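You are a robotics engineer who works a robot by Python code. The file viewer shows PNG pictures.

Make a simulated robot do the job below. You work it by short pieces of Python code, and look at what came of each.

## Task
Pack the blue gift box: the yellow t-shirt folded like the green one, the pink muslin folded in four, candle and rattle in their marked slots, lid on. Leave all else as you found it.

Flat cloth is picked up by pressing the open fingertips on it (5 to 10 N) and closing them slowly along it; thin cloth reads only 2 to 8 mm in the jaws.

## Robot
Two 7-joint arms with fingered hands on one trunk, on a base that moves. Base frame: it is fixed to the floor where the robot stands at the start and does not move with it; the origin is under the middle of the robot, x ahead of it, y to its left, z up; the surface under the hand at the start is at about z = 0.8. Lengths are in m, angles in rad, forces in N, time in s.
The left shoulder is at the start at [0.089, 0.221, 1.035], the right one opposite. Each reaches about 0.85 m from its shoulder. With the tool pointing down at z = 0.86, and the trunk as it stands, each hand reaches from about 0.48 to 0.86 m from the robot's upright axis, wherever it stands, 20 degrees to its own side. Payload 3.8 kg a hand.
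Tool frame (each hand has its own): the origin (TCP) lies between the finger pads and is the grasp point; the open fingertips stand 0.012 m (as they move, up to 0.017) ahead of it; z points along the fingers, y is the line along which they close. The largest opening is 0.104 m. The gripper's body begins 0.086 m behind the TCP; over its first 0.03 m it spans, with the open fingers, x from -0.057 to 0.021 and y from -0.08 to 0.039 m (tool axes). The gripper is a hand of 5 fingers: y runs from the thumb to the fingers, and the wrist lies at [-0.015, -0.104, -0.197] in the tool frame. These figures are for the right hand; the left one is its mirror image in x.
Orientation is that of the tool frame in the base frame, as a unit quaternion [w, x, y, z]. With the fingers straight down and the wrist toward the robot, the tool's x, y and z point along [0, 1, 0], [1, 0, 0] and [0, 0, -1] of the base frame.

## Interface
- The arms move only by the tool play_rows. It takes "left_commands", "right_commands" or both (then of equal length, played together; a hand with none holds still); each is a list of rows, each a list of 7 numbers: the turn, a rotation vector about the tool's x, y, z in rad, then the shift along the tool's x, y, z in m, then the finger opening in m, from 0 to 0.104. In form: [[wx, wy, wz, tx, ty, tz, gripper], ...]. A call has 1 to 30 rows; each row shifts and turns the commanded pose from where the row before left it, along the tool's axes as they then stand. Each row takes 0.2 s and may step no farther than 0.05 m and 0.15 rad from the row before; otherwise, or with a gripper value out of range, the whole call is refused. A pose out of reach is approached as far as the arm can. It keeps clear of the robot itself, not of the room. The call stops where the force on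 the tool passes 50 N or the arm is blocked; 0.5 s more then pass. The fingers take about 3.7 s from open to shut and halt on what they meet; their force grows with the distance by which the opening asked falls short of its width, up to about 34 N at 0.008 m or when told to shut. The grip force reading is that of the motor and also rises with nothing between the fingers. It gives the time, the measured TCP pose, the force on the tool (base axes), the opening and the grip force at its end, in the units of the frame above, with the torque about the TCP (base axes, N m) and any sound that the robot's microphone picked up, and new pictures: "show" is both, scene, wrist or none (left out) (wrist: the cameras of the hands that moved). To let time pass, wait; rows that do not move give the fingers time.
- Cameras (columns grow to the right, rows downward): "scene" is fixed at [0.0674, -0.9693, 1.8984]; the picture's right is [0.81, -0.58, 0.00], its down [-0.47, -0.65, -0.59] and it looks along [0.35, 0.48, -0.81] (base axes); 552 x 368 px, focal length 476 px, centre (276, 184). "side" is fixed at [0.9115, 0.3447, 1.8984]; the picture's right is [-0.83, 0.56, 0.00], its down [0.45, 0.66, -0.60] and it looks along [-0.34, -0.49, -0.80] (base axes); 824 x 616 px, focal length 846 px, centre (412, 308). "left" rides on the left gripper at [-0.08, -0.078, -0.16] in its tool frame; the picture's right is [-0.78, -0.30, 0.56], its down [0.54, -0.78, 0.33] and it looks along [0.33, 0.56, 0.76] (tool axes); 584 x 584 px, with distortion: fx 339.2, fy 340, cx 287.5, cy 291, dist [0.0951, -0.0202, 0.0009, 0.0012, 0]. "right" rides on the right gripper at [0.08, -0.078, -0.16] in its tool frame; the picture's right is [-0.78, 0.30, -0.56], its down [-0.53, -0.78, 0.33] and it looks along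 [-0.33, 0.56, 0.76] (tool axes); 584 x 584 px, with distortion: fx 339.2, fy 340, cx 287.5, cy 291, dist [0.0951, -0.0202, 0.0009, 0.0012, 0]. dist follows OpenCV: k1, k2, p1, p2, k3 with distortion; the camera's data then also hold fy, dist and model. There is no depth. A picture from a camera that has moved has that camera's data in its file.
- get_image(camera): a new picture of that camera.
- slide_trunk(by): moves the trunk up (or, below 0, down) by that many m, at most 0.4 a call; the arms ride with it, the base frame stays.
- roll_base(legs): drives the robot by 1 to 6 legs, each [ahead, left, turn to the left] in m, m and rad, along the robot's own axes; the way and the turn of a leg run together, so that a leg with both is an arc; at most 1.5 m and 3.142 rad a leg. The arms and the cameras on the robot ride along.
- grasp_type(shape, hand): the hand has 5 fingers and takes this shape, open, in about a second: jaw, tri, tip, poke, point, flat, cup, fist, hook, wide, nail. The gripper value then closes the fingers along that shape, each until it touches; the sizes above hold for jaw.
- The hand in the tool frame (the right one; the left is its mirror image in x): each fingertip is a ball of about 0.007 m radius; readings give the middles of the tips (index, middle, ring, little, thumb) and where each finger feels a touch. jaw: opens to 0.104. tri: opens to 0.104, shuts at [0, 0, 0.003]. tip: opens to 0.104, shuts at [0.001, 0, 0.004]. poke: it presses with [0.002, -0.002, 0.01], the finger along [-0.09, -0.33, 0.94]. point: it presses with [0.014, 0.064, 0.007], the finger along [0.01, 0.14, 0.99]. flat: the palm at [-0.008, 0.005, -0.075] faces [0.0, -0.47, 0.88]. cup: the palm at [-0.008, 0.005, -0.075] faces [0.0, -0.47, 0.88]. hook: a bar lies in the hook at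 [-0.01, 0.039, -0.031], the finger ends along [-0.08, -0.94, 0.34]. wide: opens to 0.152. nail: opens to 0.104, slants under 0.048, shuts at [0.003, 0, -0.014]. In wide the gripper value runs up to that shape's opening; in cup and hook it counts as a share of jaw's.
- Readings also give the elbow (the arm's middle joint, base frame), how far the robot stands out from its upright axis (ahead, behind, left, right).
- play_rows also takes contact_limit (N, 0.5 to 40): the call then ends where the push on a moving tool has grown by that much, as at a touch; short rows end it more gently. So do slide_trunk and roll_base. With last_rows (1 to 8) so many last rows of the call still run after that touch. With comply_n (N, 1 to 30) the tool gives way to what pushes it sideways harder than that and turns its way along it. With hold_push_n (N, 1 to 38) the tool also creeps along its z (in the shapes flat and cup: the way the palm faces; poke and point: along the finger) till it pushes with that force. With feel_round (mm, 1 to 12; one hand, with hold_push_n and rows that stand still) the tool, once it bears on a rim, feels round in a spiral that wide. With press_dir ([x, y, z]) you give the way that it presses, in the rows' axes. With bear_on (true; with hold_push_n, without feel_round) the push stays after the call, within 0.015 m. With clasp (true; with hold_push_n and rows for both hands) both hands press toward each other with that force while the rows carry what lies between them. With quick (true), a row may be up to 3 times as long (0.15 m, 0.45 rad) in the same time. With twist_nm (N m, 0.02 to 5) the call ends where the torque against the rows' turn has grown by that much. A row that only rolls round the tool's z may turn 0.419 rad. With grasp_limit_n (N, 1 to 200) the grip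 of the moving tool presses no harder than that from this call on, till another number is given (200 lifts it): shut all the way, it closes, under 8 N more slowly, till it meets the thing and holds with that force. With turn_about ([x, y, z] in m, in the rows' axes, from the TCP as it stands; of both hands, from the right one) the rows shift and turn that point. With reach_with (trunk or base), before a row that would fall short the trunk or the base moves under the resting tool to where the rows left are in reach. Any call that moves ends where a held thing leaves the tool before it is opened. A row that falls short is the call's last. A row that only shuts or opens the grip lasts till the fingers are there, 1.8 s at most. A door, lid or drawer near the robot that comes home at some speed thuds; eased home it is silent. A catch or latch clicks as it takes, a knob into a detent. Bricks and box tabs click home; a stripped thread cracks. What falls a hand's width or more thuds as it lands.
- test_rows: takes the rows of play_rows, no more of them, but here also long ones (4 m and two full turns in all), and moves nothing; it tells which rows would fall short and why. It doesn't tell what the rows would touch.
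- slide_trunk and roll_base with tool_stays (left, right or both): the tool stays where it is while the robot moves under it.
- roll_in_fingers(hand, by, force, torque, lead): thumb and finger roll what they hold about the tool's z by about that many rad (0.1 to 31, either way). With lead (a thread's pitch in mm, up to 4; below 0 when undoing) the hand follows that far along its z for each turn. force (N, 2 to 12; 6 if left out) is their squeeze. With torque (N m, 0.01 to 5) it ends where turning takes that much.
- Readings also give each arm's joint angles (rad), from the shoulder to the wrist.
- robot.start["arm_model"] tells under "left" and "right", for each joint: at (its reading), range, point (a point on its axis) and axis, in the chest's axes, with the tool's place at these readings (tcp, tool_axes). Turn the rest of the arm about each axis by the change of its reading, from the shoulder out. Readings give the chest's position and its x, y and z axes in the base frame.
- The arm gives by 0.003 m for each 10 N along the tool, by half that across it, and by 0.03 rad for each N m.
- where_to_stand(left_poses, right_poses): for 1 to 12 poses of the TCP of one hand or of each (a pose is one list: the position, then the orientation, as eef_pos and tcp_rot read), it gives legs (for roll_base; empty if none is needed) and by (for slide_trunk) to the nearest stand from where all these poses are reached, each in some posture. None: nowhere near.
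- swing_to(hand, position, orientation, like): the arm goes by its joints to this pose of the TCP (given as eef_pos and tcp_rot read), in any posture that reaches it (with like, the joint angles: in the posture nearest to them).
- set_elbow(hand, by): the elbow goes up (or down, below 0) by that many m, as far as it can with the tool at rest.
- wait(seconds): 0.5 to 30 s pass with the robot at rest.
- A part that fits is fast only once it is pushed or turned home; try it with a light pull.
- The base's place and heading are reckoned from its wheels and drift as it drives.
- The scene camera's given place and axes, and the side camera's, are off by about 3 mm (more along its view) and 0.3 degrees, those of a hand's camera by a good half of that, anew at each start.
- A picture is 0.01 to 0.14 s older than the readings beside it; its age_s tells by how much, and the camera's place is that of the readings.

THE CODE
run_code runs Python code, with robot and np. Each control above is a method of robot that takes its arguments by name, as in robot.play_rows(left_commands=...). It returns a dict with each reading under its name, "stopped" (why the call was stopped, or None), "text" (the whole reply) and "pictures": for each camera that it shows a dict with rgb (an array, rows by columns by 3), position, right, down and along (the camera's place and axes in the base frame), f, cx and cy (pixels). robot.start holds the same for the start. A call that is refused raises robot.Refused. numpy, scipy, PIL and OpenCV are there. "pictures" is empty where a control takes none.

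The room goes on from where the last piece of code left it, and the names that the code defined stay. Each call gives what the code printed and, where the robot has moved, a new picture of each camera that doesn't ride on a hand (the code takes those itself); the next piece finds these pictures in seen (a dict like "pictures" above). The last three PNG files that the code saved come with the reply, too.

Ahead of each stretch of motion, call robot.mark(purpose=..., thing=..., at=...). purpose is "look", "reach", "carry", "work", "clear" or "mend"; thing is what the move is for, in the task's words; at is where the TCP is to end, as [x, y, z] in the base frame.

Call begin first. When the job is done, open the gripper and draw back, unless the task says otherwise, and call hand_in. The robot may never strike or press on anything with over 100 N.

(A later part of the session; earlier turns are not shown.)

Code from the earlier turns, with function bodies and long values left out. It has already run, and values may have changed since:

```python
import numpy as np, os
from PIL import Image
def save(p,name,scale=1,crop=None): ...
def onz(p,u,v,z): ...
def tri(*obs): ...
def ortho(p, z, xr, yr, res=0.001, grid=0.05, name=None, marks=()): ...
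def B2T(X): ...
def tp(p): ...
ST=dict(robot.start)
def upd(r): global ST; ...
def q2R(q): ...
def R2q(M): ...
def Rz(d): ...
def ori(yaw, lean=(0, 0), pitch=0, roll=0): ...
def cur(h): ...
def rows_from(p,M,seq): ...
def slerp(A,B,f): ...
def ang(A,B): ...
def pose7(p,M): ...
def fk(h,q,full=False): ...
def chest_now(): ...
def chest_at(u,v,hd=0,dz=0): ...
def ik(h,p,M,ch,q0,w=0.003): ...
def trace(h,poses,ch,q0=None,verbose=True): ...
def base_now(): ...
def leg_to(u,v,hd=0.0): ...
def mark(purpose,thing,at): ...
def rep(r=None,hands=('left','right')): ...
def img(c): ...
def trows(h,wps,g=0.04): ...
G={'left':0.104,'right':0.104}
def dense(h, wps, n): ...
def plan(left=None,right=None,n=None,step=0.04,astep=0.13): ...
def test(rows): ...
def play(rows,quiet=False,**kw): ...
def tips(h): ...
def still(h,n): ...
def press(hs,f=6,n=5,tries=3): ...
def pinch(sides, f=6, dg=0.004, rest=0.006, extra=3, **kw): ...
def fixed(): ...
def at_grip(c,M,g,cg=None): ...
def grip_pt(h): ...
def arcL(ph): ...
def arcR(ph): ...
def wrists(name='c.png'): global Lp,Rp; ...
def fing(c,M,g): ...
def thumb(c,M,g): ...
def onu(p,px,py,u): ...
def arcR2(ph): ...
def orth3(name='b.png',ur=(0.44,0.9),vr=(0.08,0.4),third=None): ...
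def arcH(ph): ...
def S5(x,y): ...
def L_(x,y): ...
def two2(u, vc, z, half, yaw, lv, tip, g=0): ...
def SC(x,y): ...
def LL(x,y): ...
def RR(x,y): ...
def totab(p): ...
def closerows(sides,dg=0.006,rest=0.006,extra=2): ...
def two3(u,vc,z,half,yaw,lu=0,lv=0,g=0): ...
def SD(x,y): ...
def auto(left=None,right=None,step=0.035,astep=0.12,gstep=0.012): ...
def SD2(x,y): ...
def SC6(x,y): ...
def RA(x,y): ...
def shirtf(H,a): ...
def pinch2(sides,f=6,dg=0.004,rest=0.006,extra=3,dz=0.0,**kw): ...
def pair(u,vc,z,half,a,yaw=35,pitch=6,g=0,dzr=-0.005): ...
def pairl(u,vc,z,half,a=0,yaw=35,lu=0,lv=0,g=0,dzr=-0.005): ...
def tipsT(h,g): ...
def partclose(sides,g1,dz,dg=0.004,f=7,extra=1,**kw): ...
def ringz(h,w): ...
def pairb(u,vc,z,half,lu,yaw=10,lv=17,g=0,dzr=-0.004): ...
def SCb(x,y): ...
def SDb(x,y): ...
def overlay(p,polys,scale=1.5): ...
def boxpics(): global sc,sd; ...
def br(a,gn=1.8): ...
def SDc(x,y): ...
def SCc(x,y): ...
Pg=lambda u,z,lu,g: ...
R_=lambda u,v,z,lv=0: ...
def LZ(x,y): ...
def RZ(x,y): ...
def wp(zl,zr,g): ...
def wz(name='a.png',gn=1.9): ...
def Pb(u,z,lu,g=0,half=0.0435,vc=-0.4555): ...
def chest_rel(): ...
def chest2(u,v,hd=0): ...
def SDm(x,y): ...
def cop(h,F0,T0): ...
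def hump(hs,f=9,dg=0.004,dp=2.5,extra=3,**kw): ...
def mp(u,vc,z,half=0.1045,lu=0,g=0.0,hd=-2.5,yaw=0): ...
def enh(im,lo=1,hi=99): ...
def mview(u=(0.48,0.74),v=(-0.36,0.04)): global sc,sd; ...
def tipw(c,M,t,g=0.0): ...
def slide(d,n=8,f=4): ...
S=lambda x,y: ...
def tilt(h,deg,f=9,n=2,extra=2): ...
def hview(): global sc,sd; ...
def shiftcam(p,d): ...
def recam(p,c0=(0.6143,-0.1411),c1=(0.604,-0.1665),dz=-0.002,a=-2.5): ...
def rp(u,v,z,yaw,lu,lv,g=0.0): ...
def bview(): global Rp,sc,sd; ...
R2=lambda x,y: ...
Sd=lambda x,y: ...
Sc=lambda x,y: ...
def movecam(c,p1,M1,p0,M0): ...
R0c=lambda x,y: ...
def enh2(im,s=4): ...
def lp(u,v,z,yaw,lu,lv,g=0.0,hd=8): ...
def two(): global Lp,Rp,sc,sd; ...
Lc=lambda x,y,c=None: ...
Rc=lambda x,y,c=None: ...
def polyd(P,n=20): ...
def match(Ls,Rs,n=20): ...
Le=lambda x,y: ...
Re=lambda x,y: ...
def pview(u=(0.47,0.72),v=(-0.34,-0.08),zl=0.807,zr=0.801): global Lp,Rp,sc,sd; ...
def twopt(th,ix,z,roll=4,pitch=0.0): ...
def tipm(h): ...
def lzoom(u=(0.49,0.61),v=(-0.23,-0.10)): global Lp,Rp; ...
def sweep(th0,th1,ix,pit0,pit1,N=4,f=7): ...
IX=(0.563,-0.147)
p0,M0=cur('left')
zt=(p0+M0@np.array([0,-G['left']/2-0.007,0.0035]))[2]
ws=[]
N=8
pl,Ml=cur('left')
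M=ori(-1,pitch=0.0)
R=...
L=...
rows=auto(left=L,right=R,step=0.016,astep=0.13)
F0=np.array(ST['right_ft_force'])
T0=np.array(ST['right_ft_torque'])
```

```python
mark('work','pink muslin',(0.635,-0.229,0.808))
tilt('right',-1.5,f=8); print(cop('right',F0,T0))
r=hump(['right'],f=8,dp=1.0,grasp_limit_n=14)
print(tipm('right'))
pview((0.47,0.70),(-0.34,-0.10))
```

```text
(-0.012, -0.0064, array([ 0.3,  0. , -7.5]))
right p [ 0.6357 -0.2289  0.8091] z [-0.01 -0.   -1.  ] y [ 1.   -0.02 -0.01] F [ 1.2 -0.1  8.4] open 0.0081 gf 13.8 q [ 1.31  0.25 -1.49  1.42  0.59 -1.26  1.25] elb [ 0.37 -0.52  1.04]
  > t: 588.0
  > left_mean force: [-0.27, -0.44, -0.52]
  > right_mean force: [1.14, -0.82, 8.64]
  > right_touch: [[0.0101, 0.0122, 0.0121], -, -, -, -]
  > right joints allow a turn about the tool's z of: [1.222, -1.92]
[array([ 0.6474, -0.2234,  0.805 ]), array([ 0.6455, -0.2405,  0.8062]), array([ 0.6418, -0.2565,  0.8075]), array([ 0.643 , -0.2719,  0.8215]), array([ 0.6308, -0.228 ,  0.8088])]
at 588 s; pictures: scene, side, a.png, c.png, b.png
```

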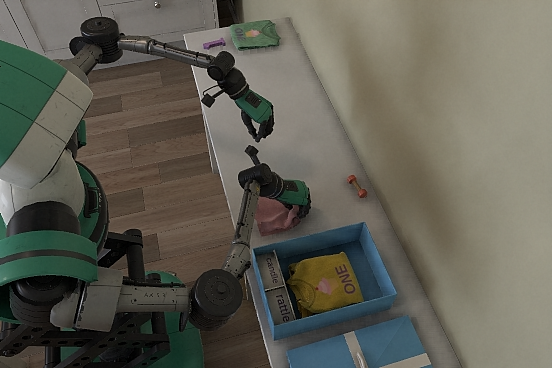

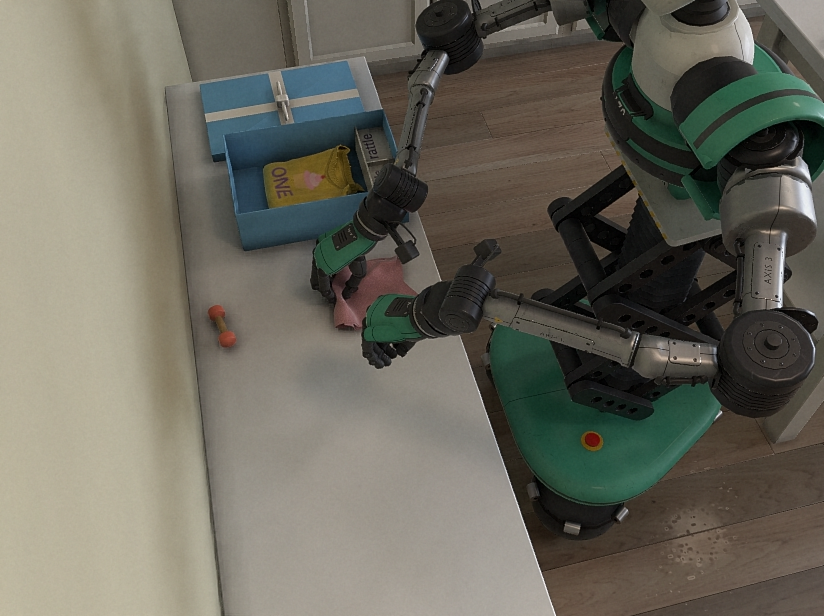

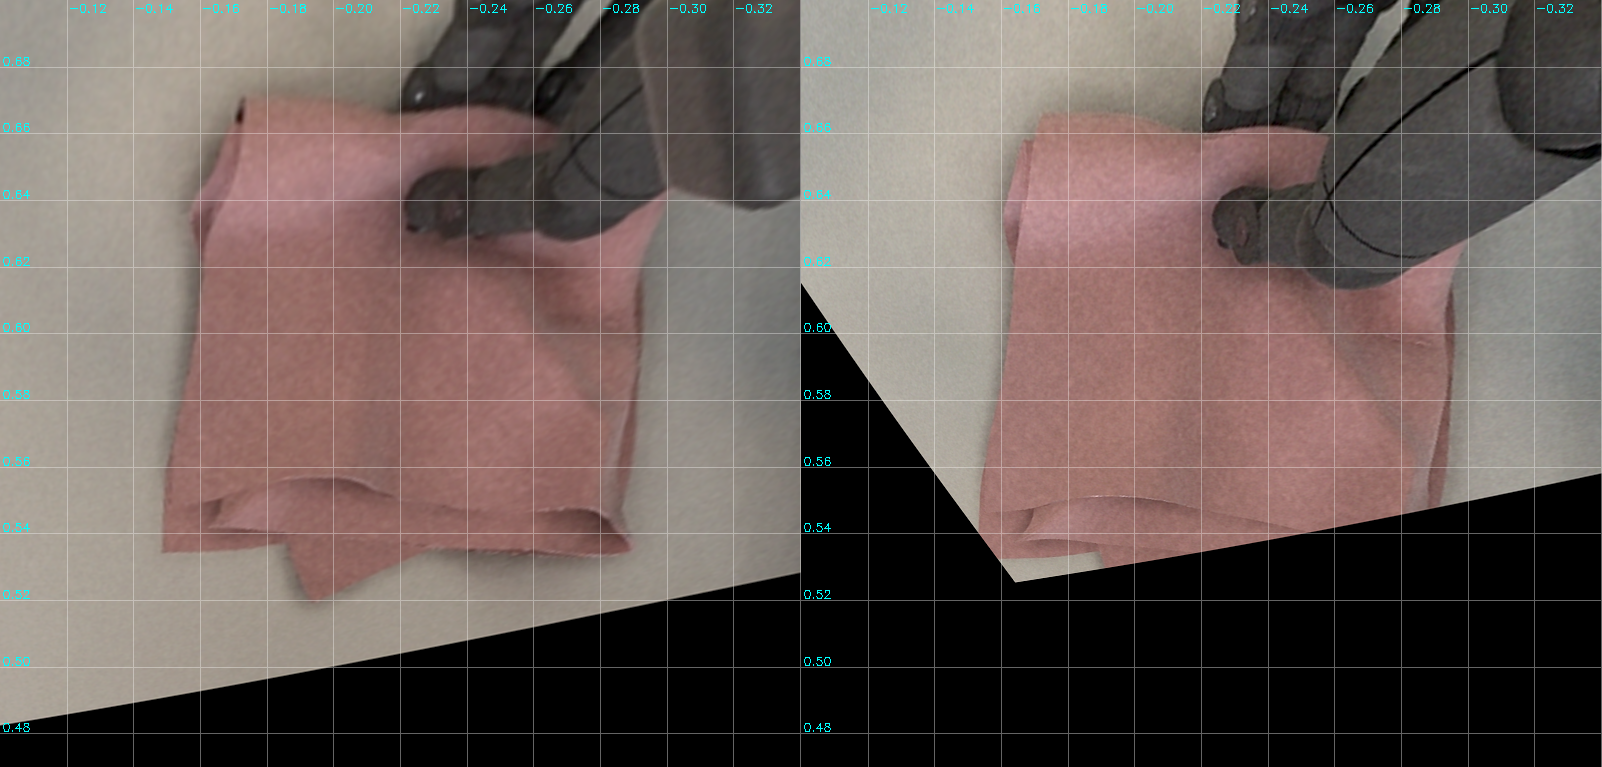

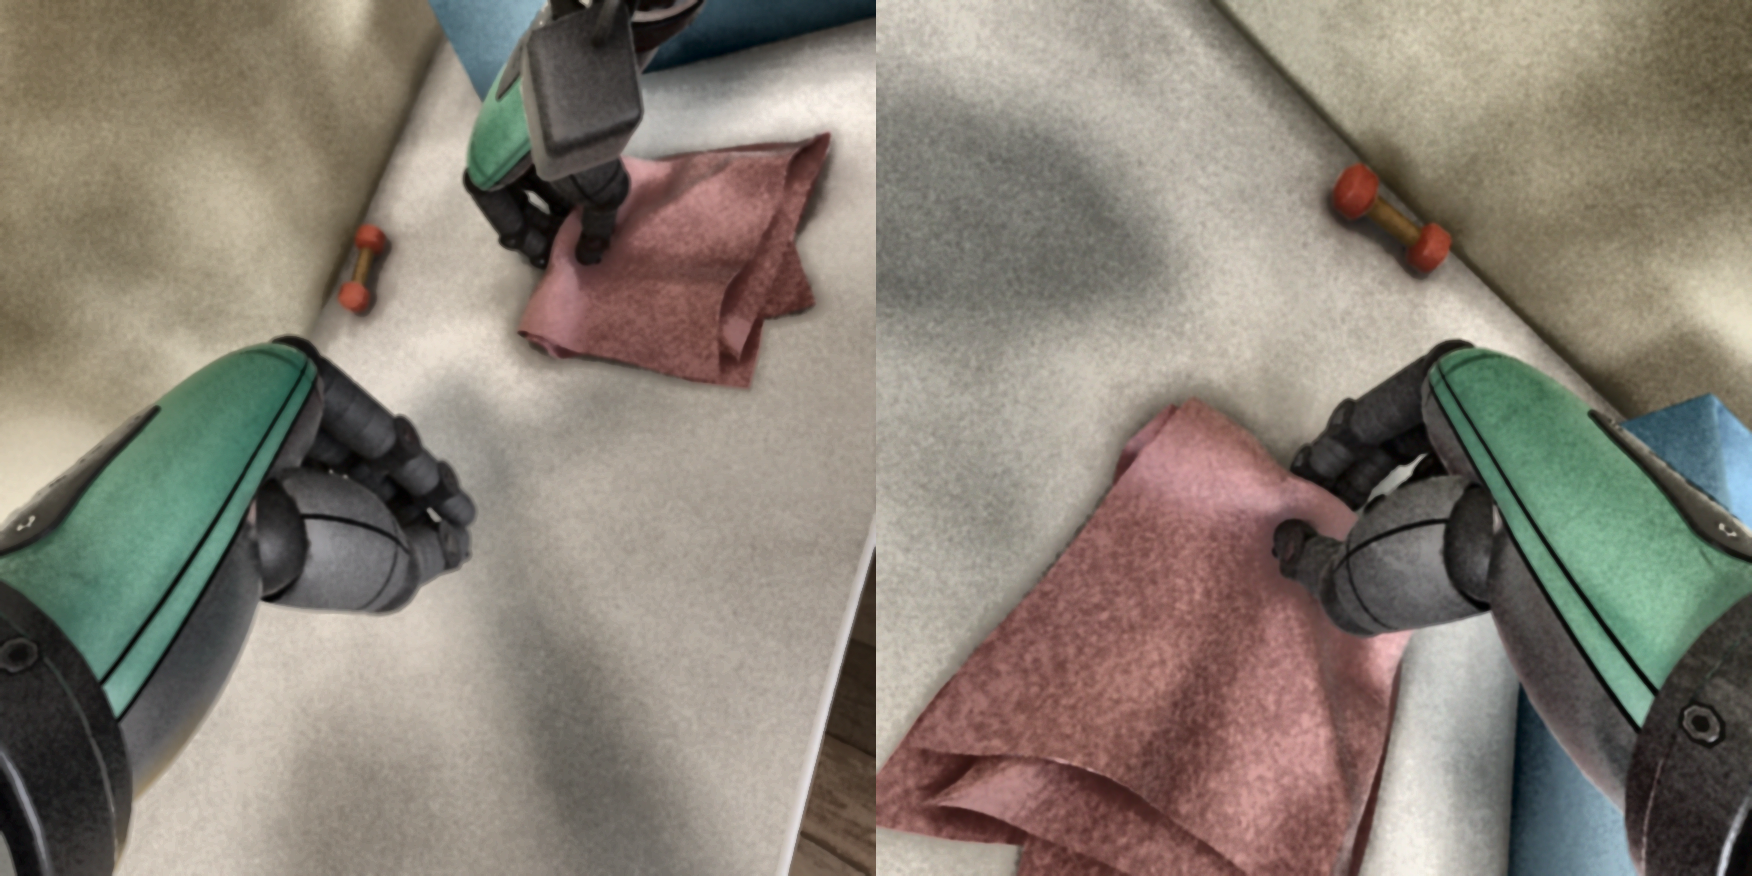

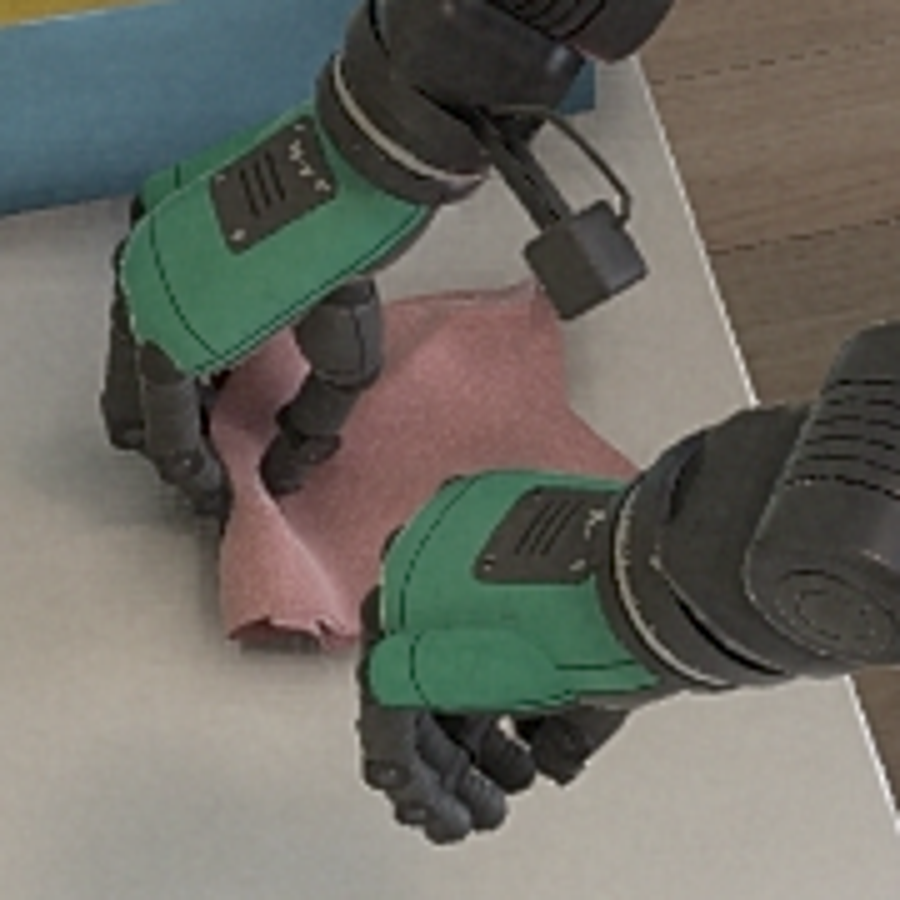

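```python
mark('carry','pink muslin',(0.68,-0.47,0.858))
p,M=cur('right')
R=[(p+[0,0,0.015],M,0.0),rp(0.625,-0.229,0.87,2,3,0),rp(0.59,-0.232,0.93,2,5,0),rp(0.55,-0.245,0.965,2,6,0)]
rows=auto(right=R,step=0.012); test(rows)
r=play(rows)
Lp=img('left'); Rp=img('right'); sc,sd=fixed()
save(np.hstack([enh2(Lp['rgb'],1.5),enh2(Rp['rgb'],1.5)]),'c.png',1)
save(br(sd['rgb'][150:330,290:470],1.4),'b.png',5)
save(br(sc['rgb'][150:290,190:330],1.6),'a.png',6)
```

```text
rows 16 | every row is in reach
right p [ 0.5493 -0.2452  0.961 ] z [-0.11 -0.   -0.99] y [ 0.99 -0.01 -0.11] F [-0.3  0.3  0.5] open 0.0078 gf 14.2 q [ 1.48  0.39 -1.29  1.84  0.89 -1.68  1.28] elb [ 0.37 -0.57  1.1 ]
  > t: 591.7
  > right joints allow a turn about the tool's z of: [2.094, -2.793]
at 592 s; pictures: scene, side, c.png, b.png, a.png
```

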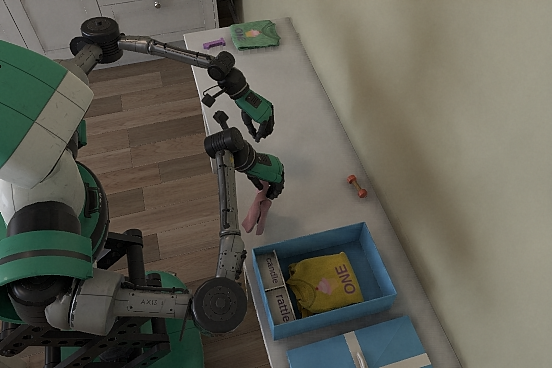

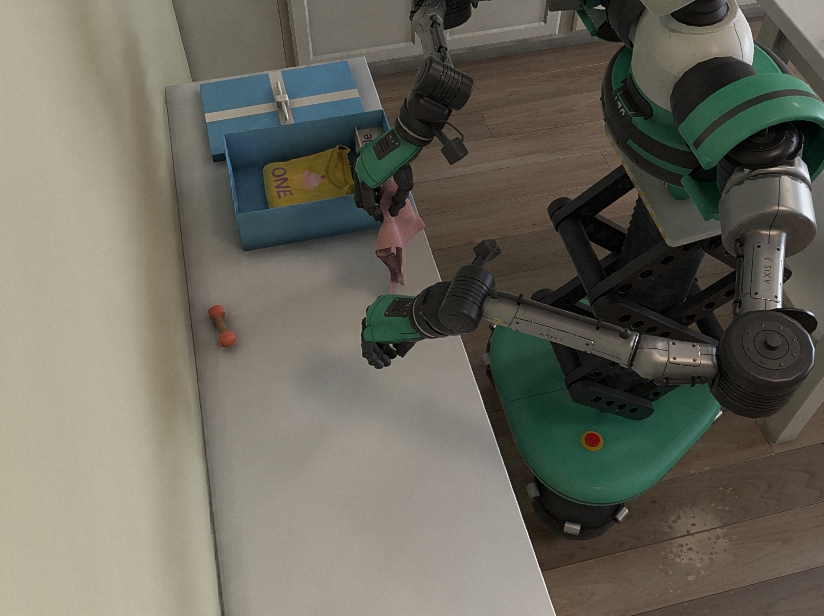

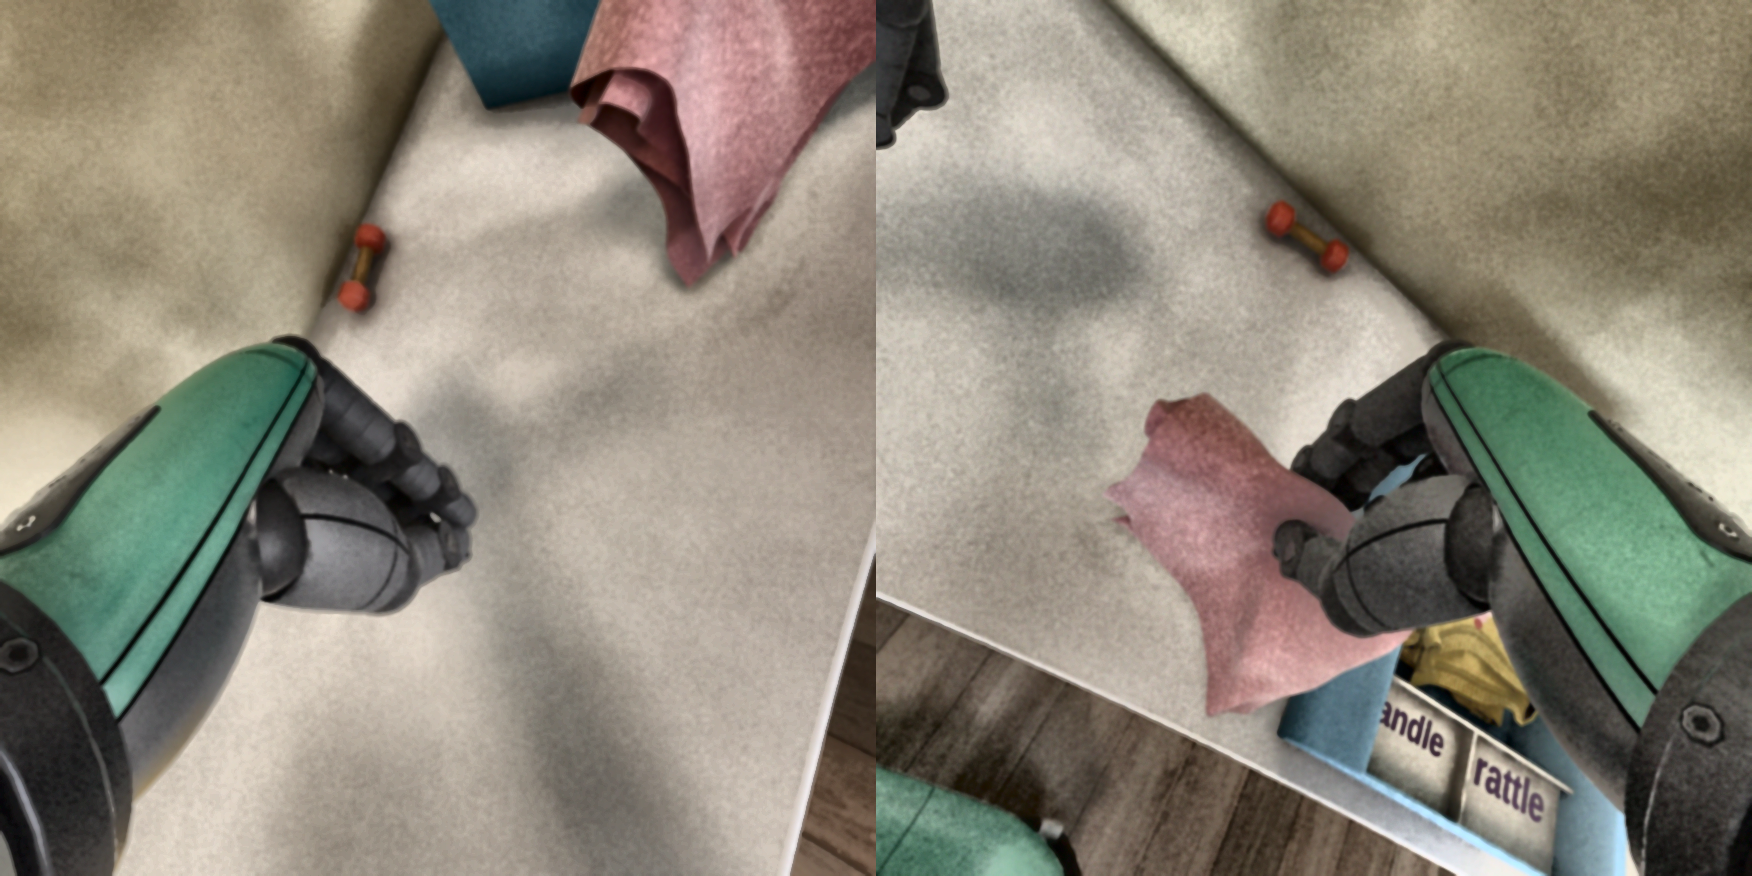

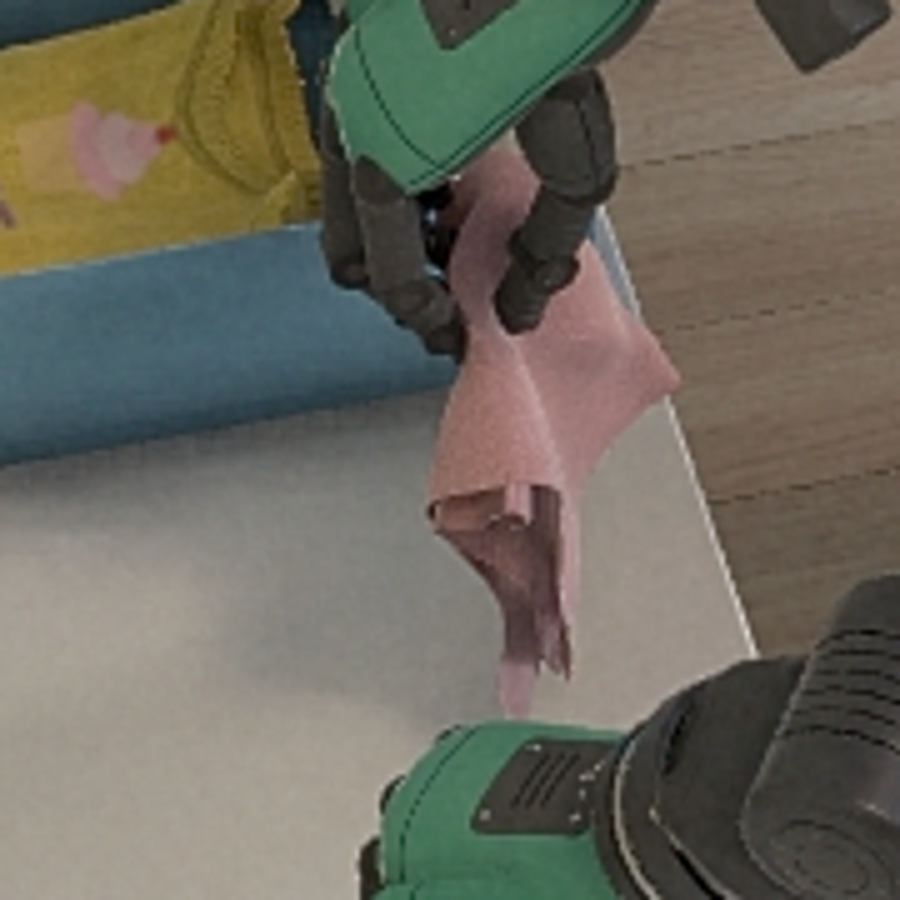

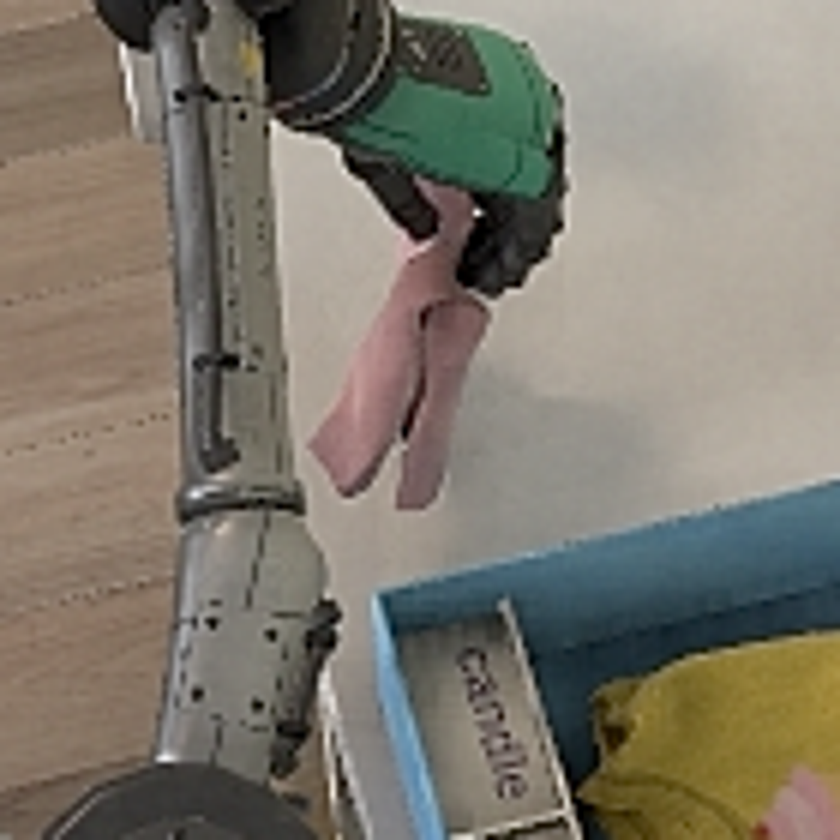

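```python
W=[rp(0.48,-0.26,0.972,2,9,0),rp(0.435,-0.32,0.972,2,12,0),rp(0.425,-0.42,0.96,2,14,0),rp(0.432,-0.462,0.942,2,17,0),rp(0.46,-0.464,0.93,2,20,0),rp(0.505,-0.465,0.922,2,24,0),rp(0.56,-0.467,0.908,2,28,0)]
rows=auto(right=W,step=0.016,astep=0.1); test(rows)
r=play(rows)
bview()
a=ortho(Rp,0.889,(0.42,0.64),(-0.58,-0.34),0.0003,0.02); save(enh2(a,1),'a.png',1)
```

```text
rows 27 | every row is in reach
right p [ 0.5598 -0.4667  0.9069] z [-0.47  0.02 -0.88] y [ 0.88 -0.   -0.47] F [-0.6  0.4  0.8] open 0.0078 gf 14.3 q [ 1.35  0.84 -1.16  1.67  1.25 -1.6   0.72] elb [ 0.29 -0.68  1.09]
  > t: 600.2
  > right joints allow a turn about the tool's z of: [1.92, -1.92]
at 601 s; pictures: scene, side, c.png, b.png, a.png
```

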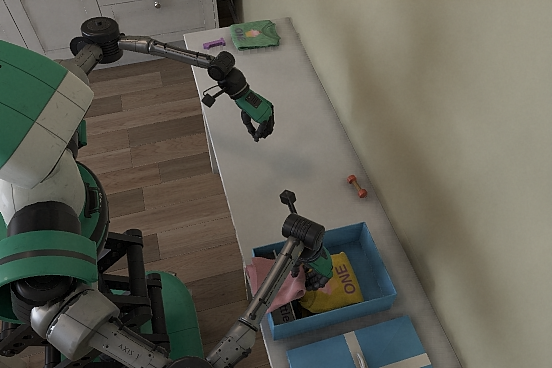

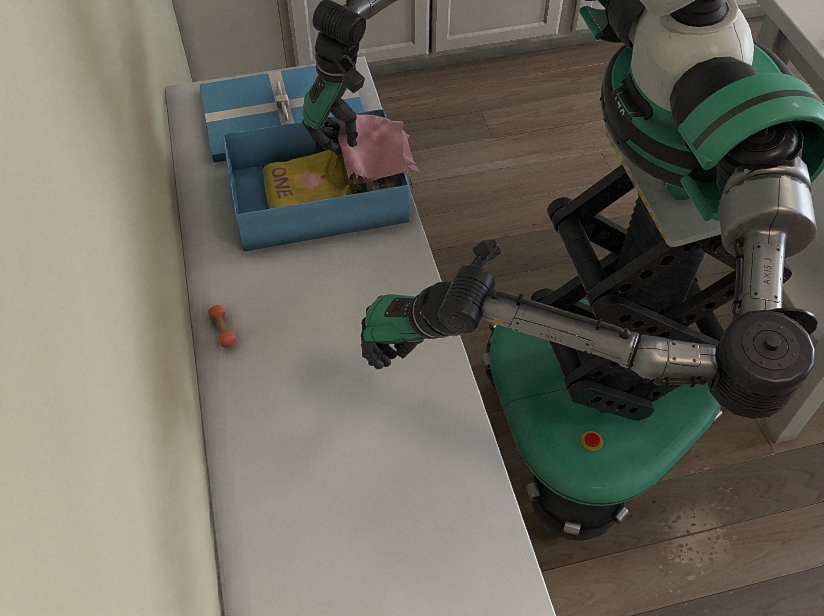

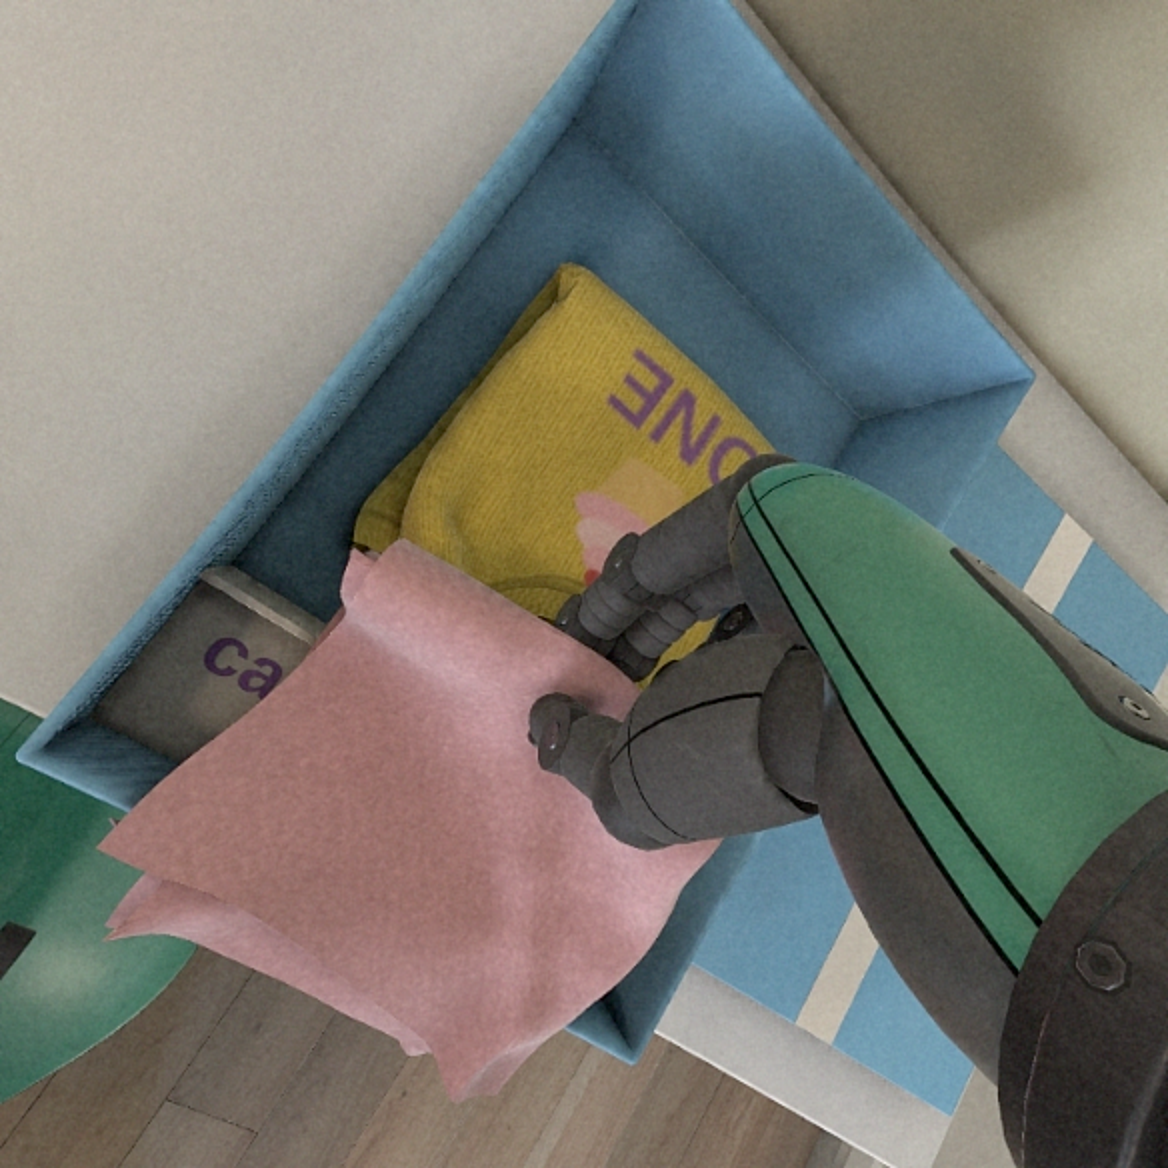

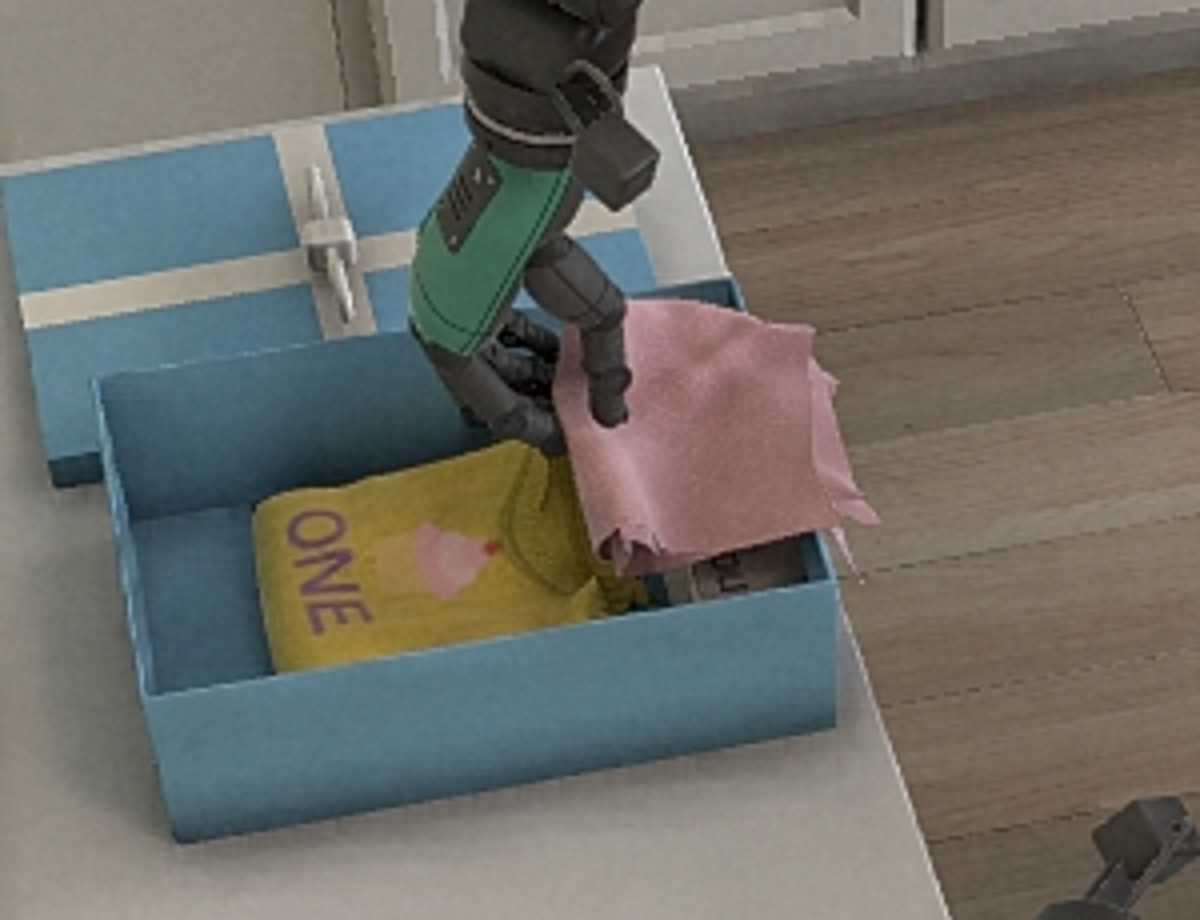

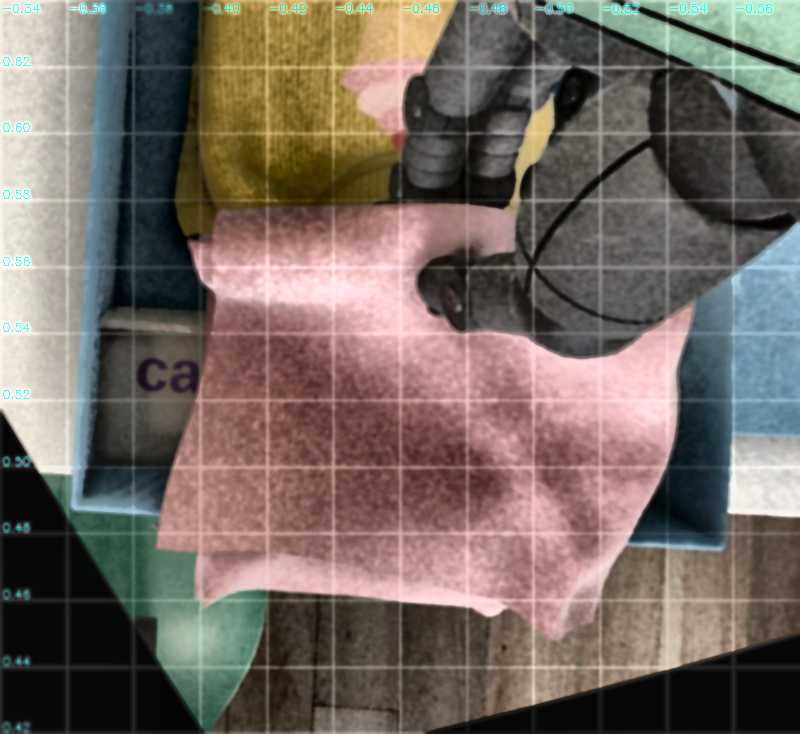

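```python
Image.fromarray(enh2(Rp['rgb'][370:500,0:150],9)).save('c.png')
B=np.mean([img('side')['rgb'].astype(float) for i in range(3)],0); Image.fromarray(enh2(B[130:200,370:440],14)).save('b.png')
C=np.mean([img('scene')['rgb'].astype(float) for i in range(3)],0); Image.fromarray(enh2(C[240:315,225:300],13)).save('a.png')
```

```text
at 601 s; pictures: c.png, b.png, a.png
```

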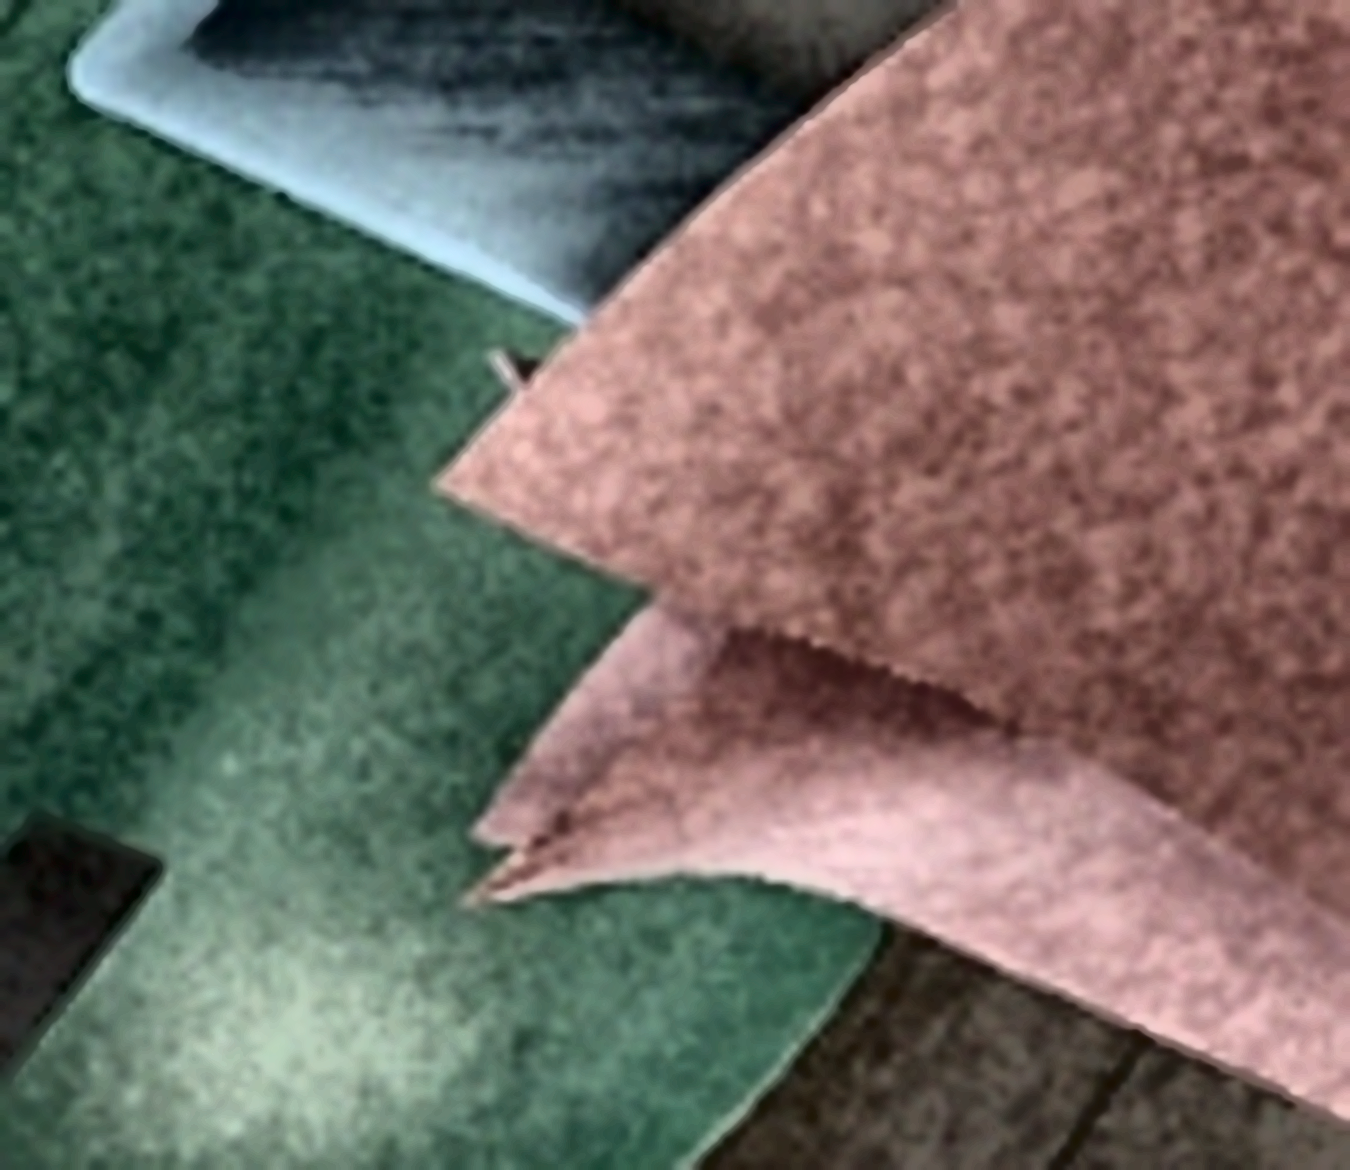

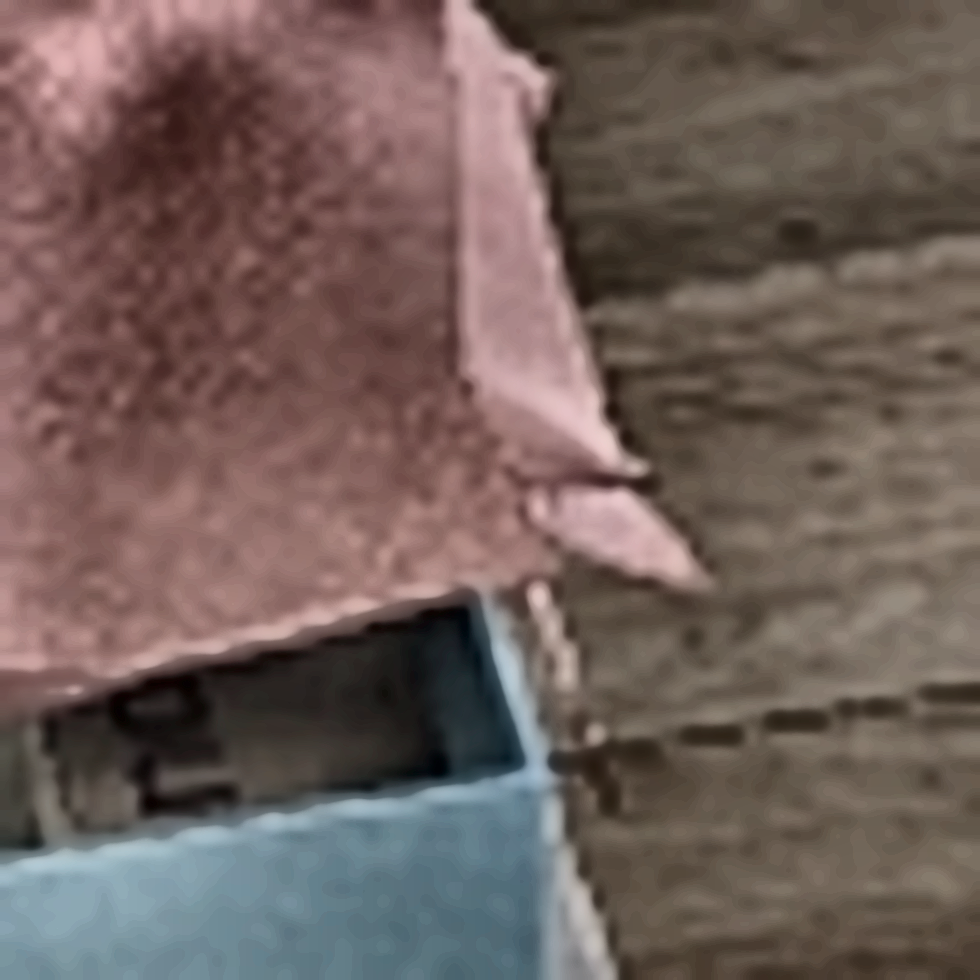

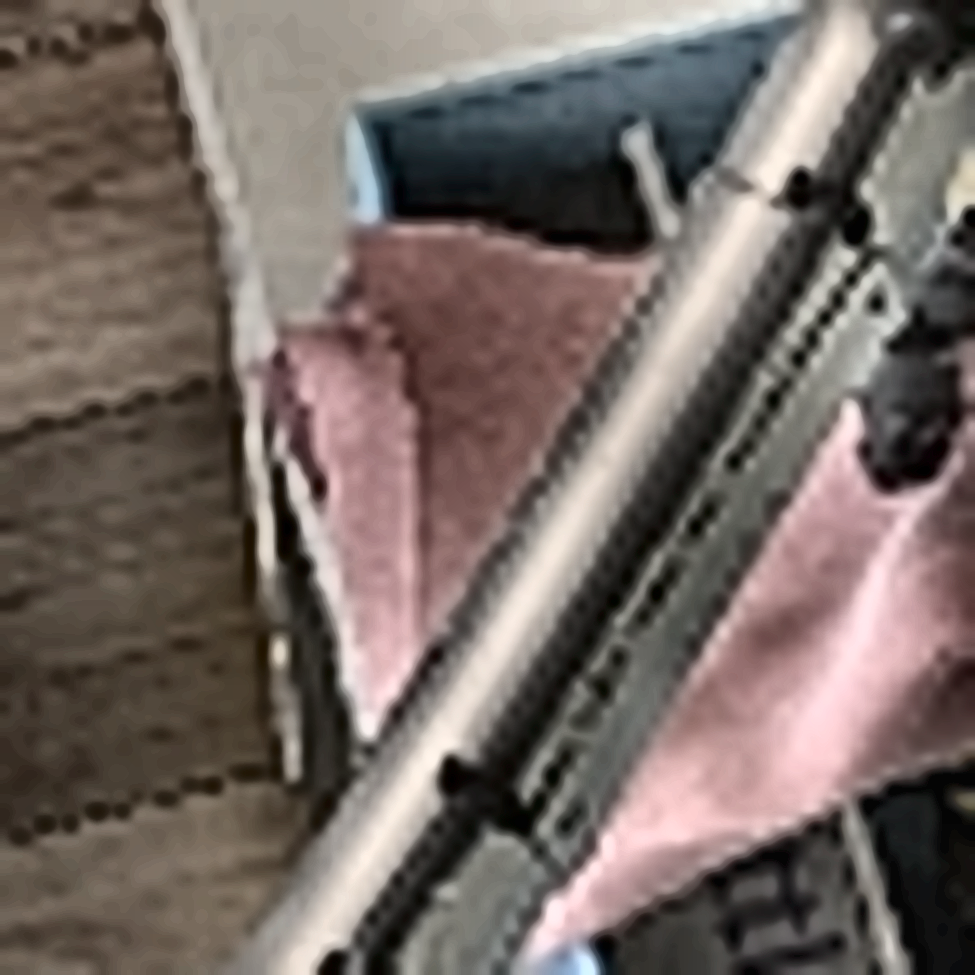

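```python
Rz9=lambda x,y:(Rp,x/9-0.44,370+y/9-0.44)
bR=onz(*Rz9(72,78),0.887); bS=onz(sd,370+550/14-0.46,130+770/14-0.46,0.889); print(bR,bS)
sd2=recam(sd,c0=bS[:2],c1=bR[:2],dz=-0.002)
S14=lambda x,y:(sd2,370+x/14-0.46,130+y/14-0.46)
P={}
for n,(a,b) in dict(D=((440,485),(555,568)),E=((465,905),(645,470)),F=((472,835),(712,588)),C=((492,352),(607,795))).items():
    P[n]=tri(Rz9(*a),S14(*b)); print(n,P[n])
print('FR',onz(*R2(1035,375),0.887),'NR',onz(*R2(634,1062),0.887))
```

```text
[ 0.4869 -0.3612  0.887 ] [ 0.4958 -0.3435  0.889 ]
D (array([ 0.4784, -0.387 ,  0.8941]), [0.0003, 0.0003])
E (array([ 0.4624, -0.3994,  0.8955]), [0.0015, 0.0015])
F (array([ 0.454 , -0.3988,  0.8741]), [0.0014, 0.0014])
C (array([ 0.4713, -0.3843,  0.8575]), [0.0018, 0.0018])
FR [ 0.7588 -0.5723  0.887 ] NR [ 0.475  -0.5584  0.887 ]
at 601 s; pictures: none, as the robot has not moved
```

```python
W=[rp(0.595,-0.468,0.893,2,28,0),rp(0.63,-0.470,0.875,2,26,0),rp(0.66,-0.471,0.862,2,23,0),rp(0.68,-0.472,0.853,2,20,0)]
rows=auto(right=W,step=0.011,astep=0.1); test(rows)
r=play(rows)
bview()
a=ortho(Rp,0.835,(0.50,0.78),(-0.58,-0.34),0.0003,0.02); save(enh2(a,1),'a.png',1)
```

```text
rows 12 | every row is in reach
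right p [ 0.6808 -0.4717  0.853 ] z [-0.34  0.02 -0.94] y [ 0.94 -0.   -0.34] F [-0.1  0.2  0.4] open 0.0078 gf 13.8 q [ 1.37  0.55 -1.21  1.12  1.11 -1.33  0.48] elb [ 0.34 -0.61  1.07]
  > t: 604.1
  > right joints allow a turn about the tool's z of: [1.222, -0.873]
at 604 s; pictures: scene, side, c.png, b.png, a.png
```

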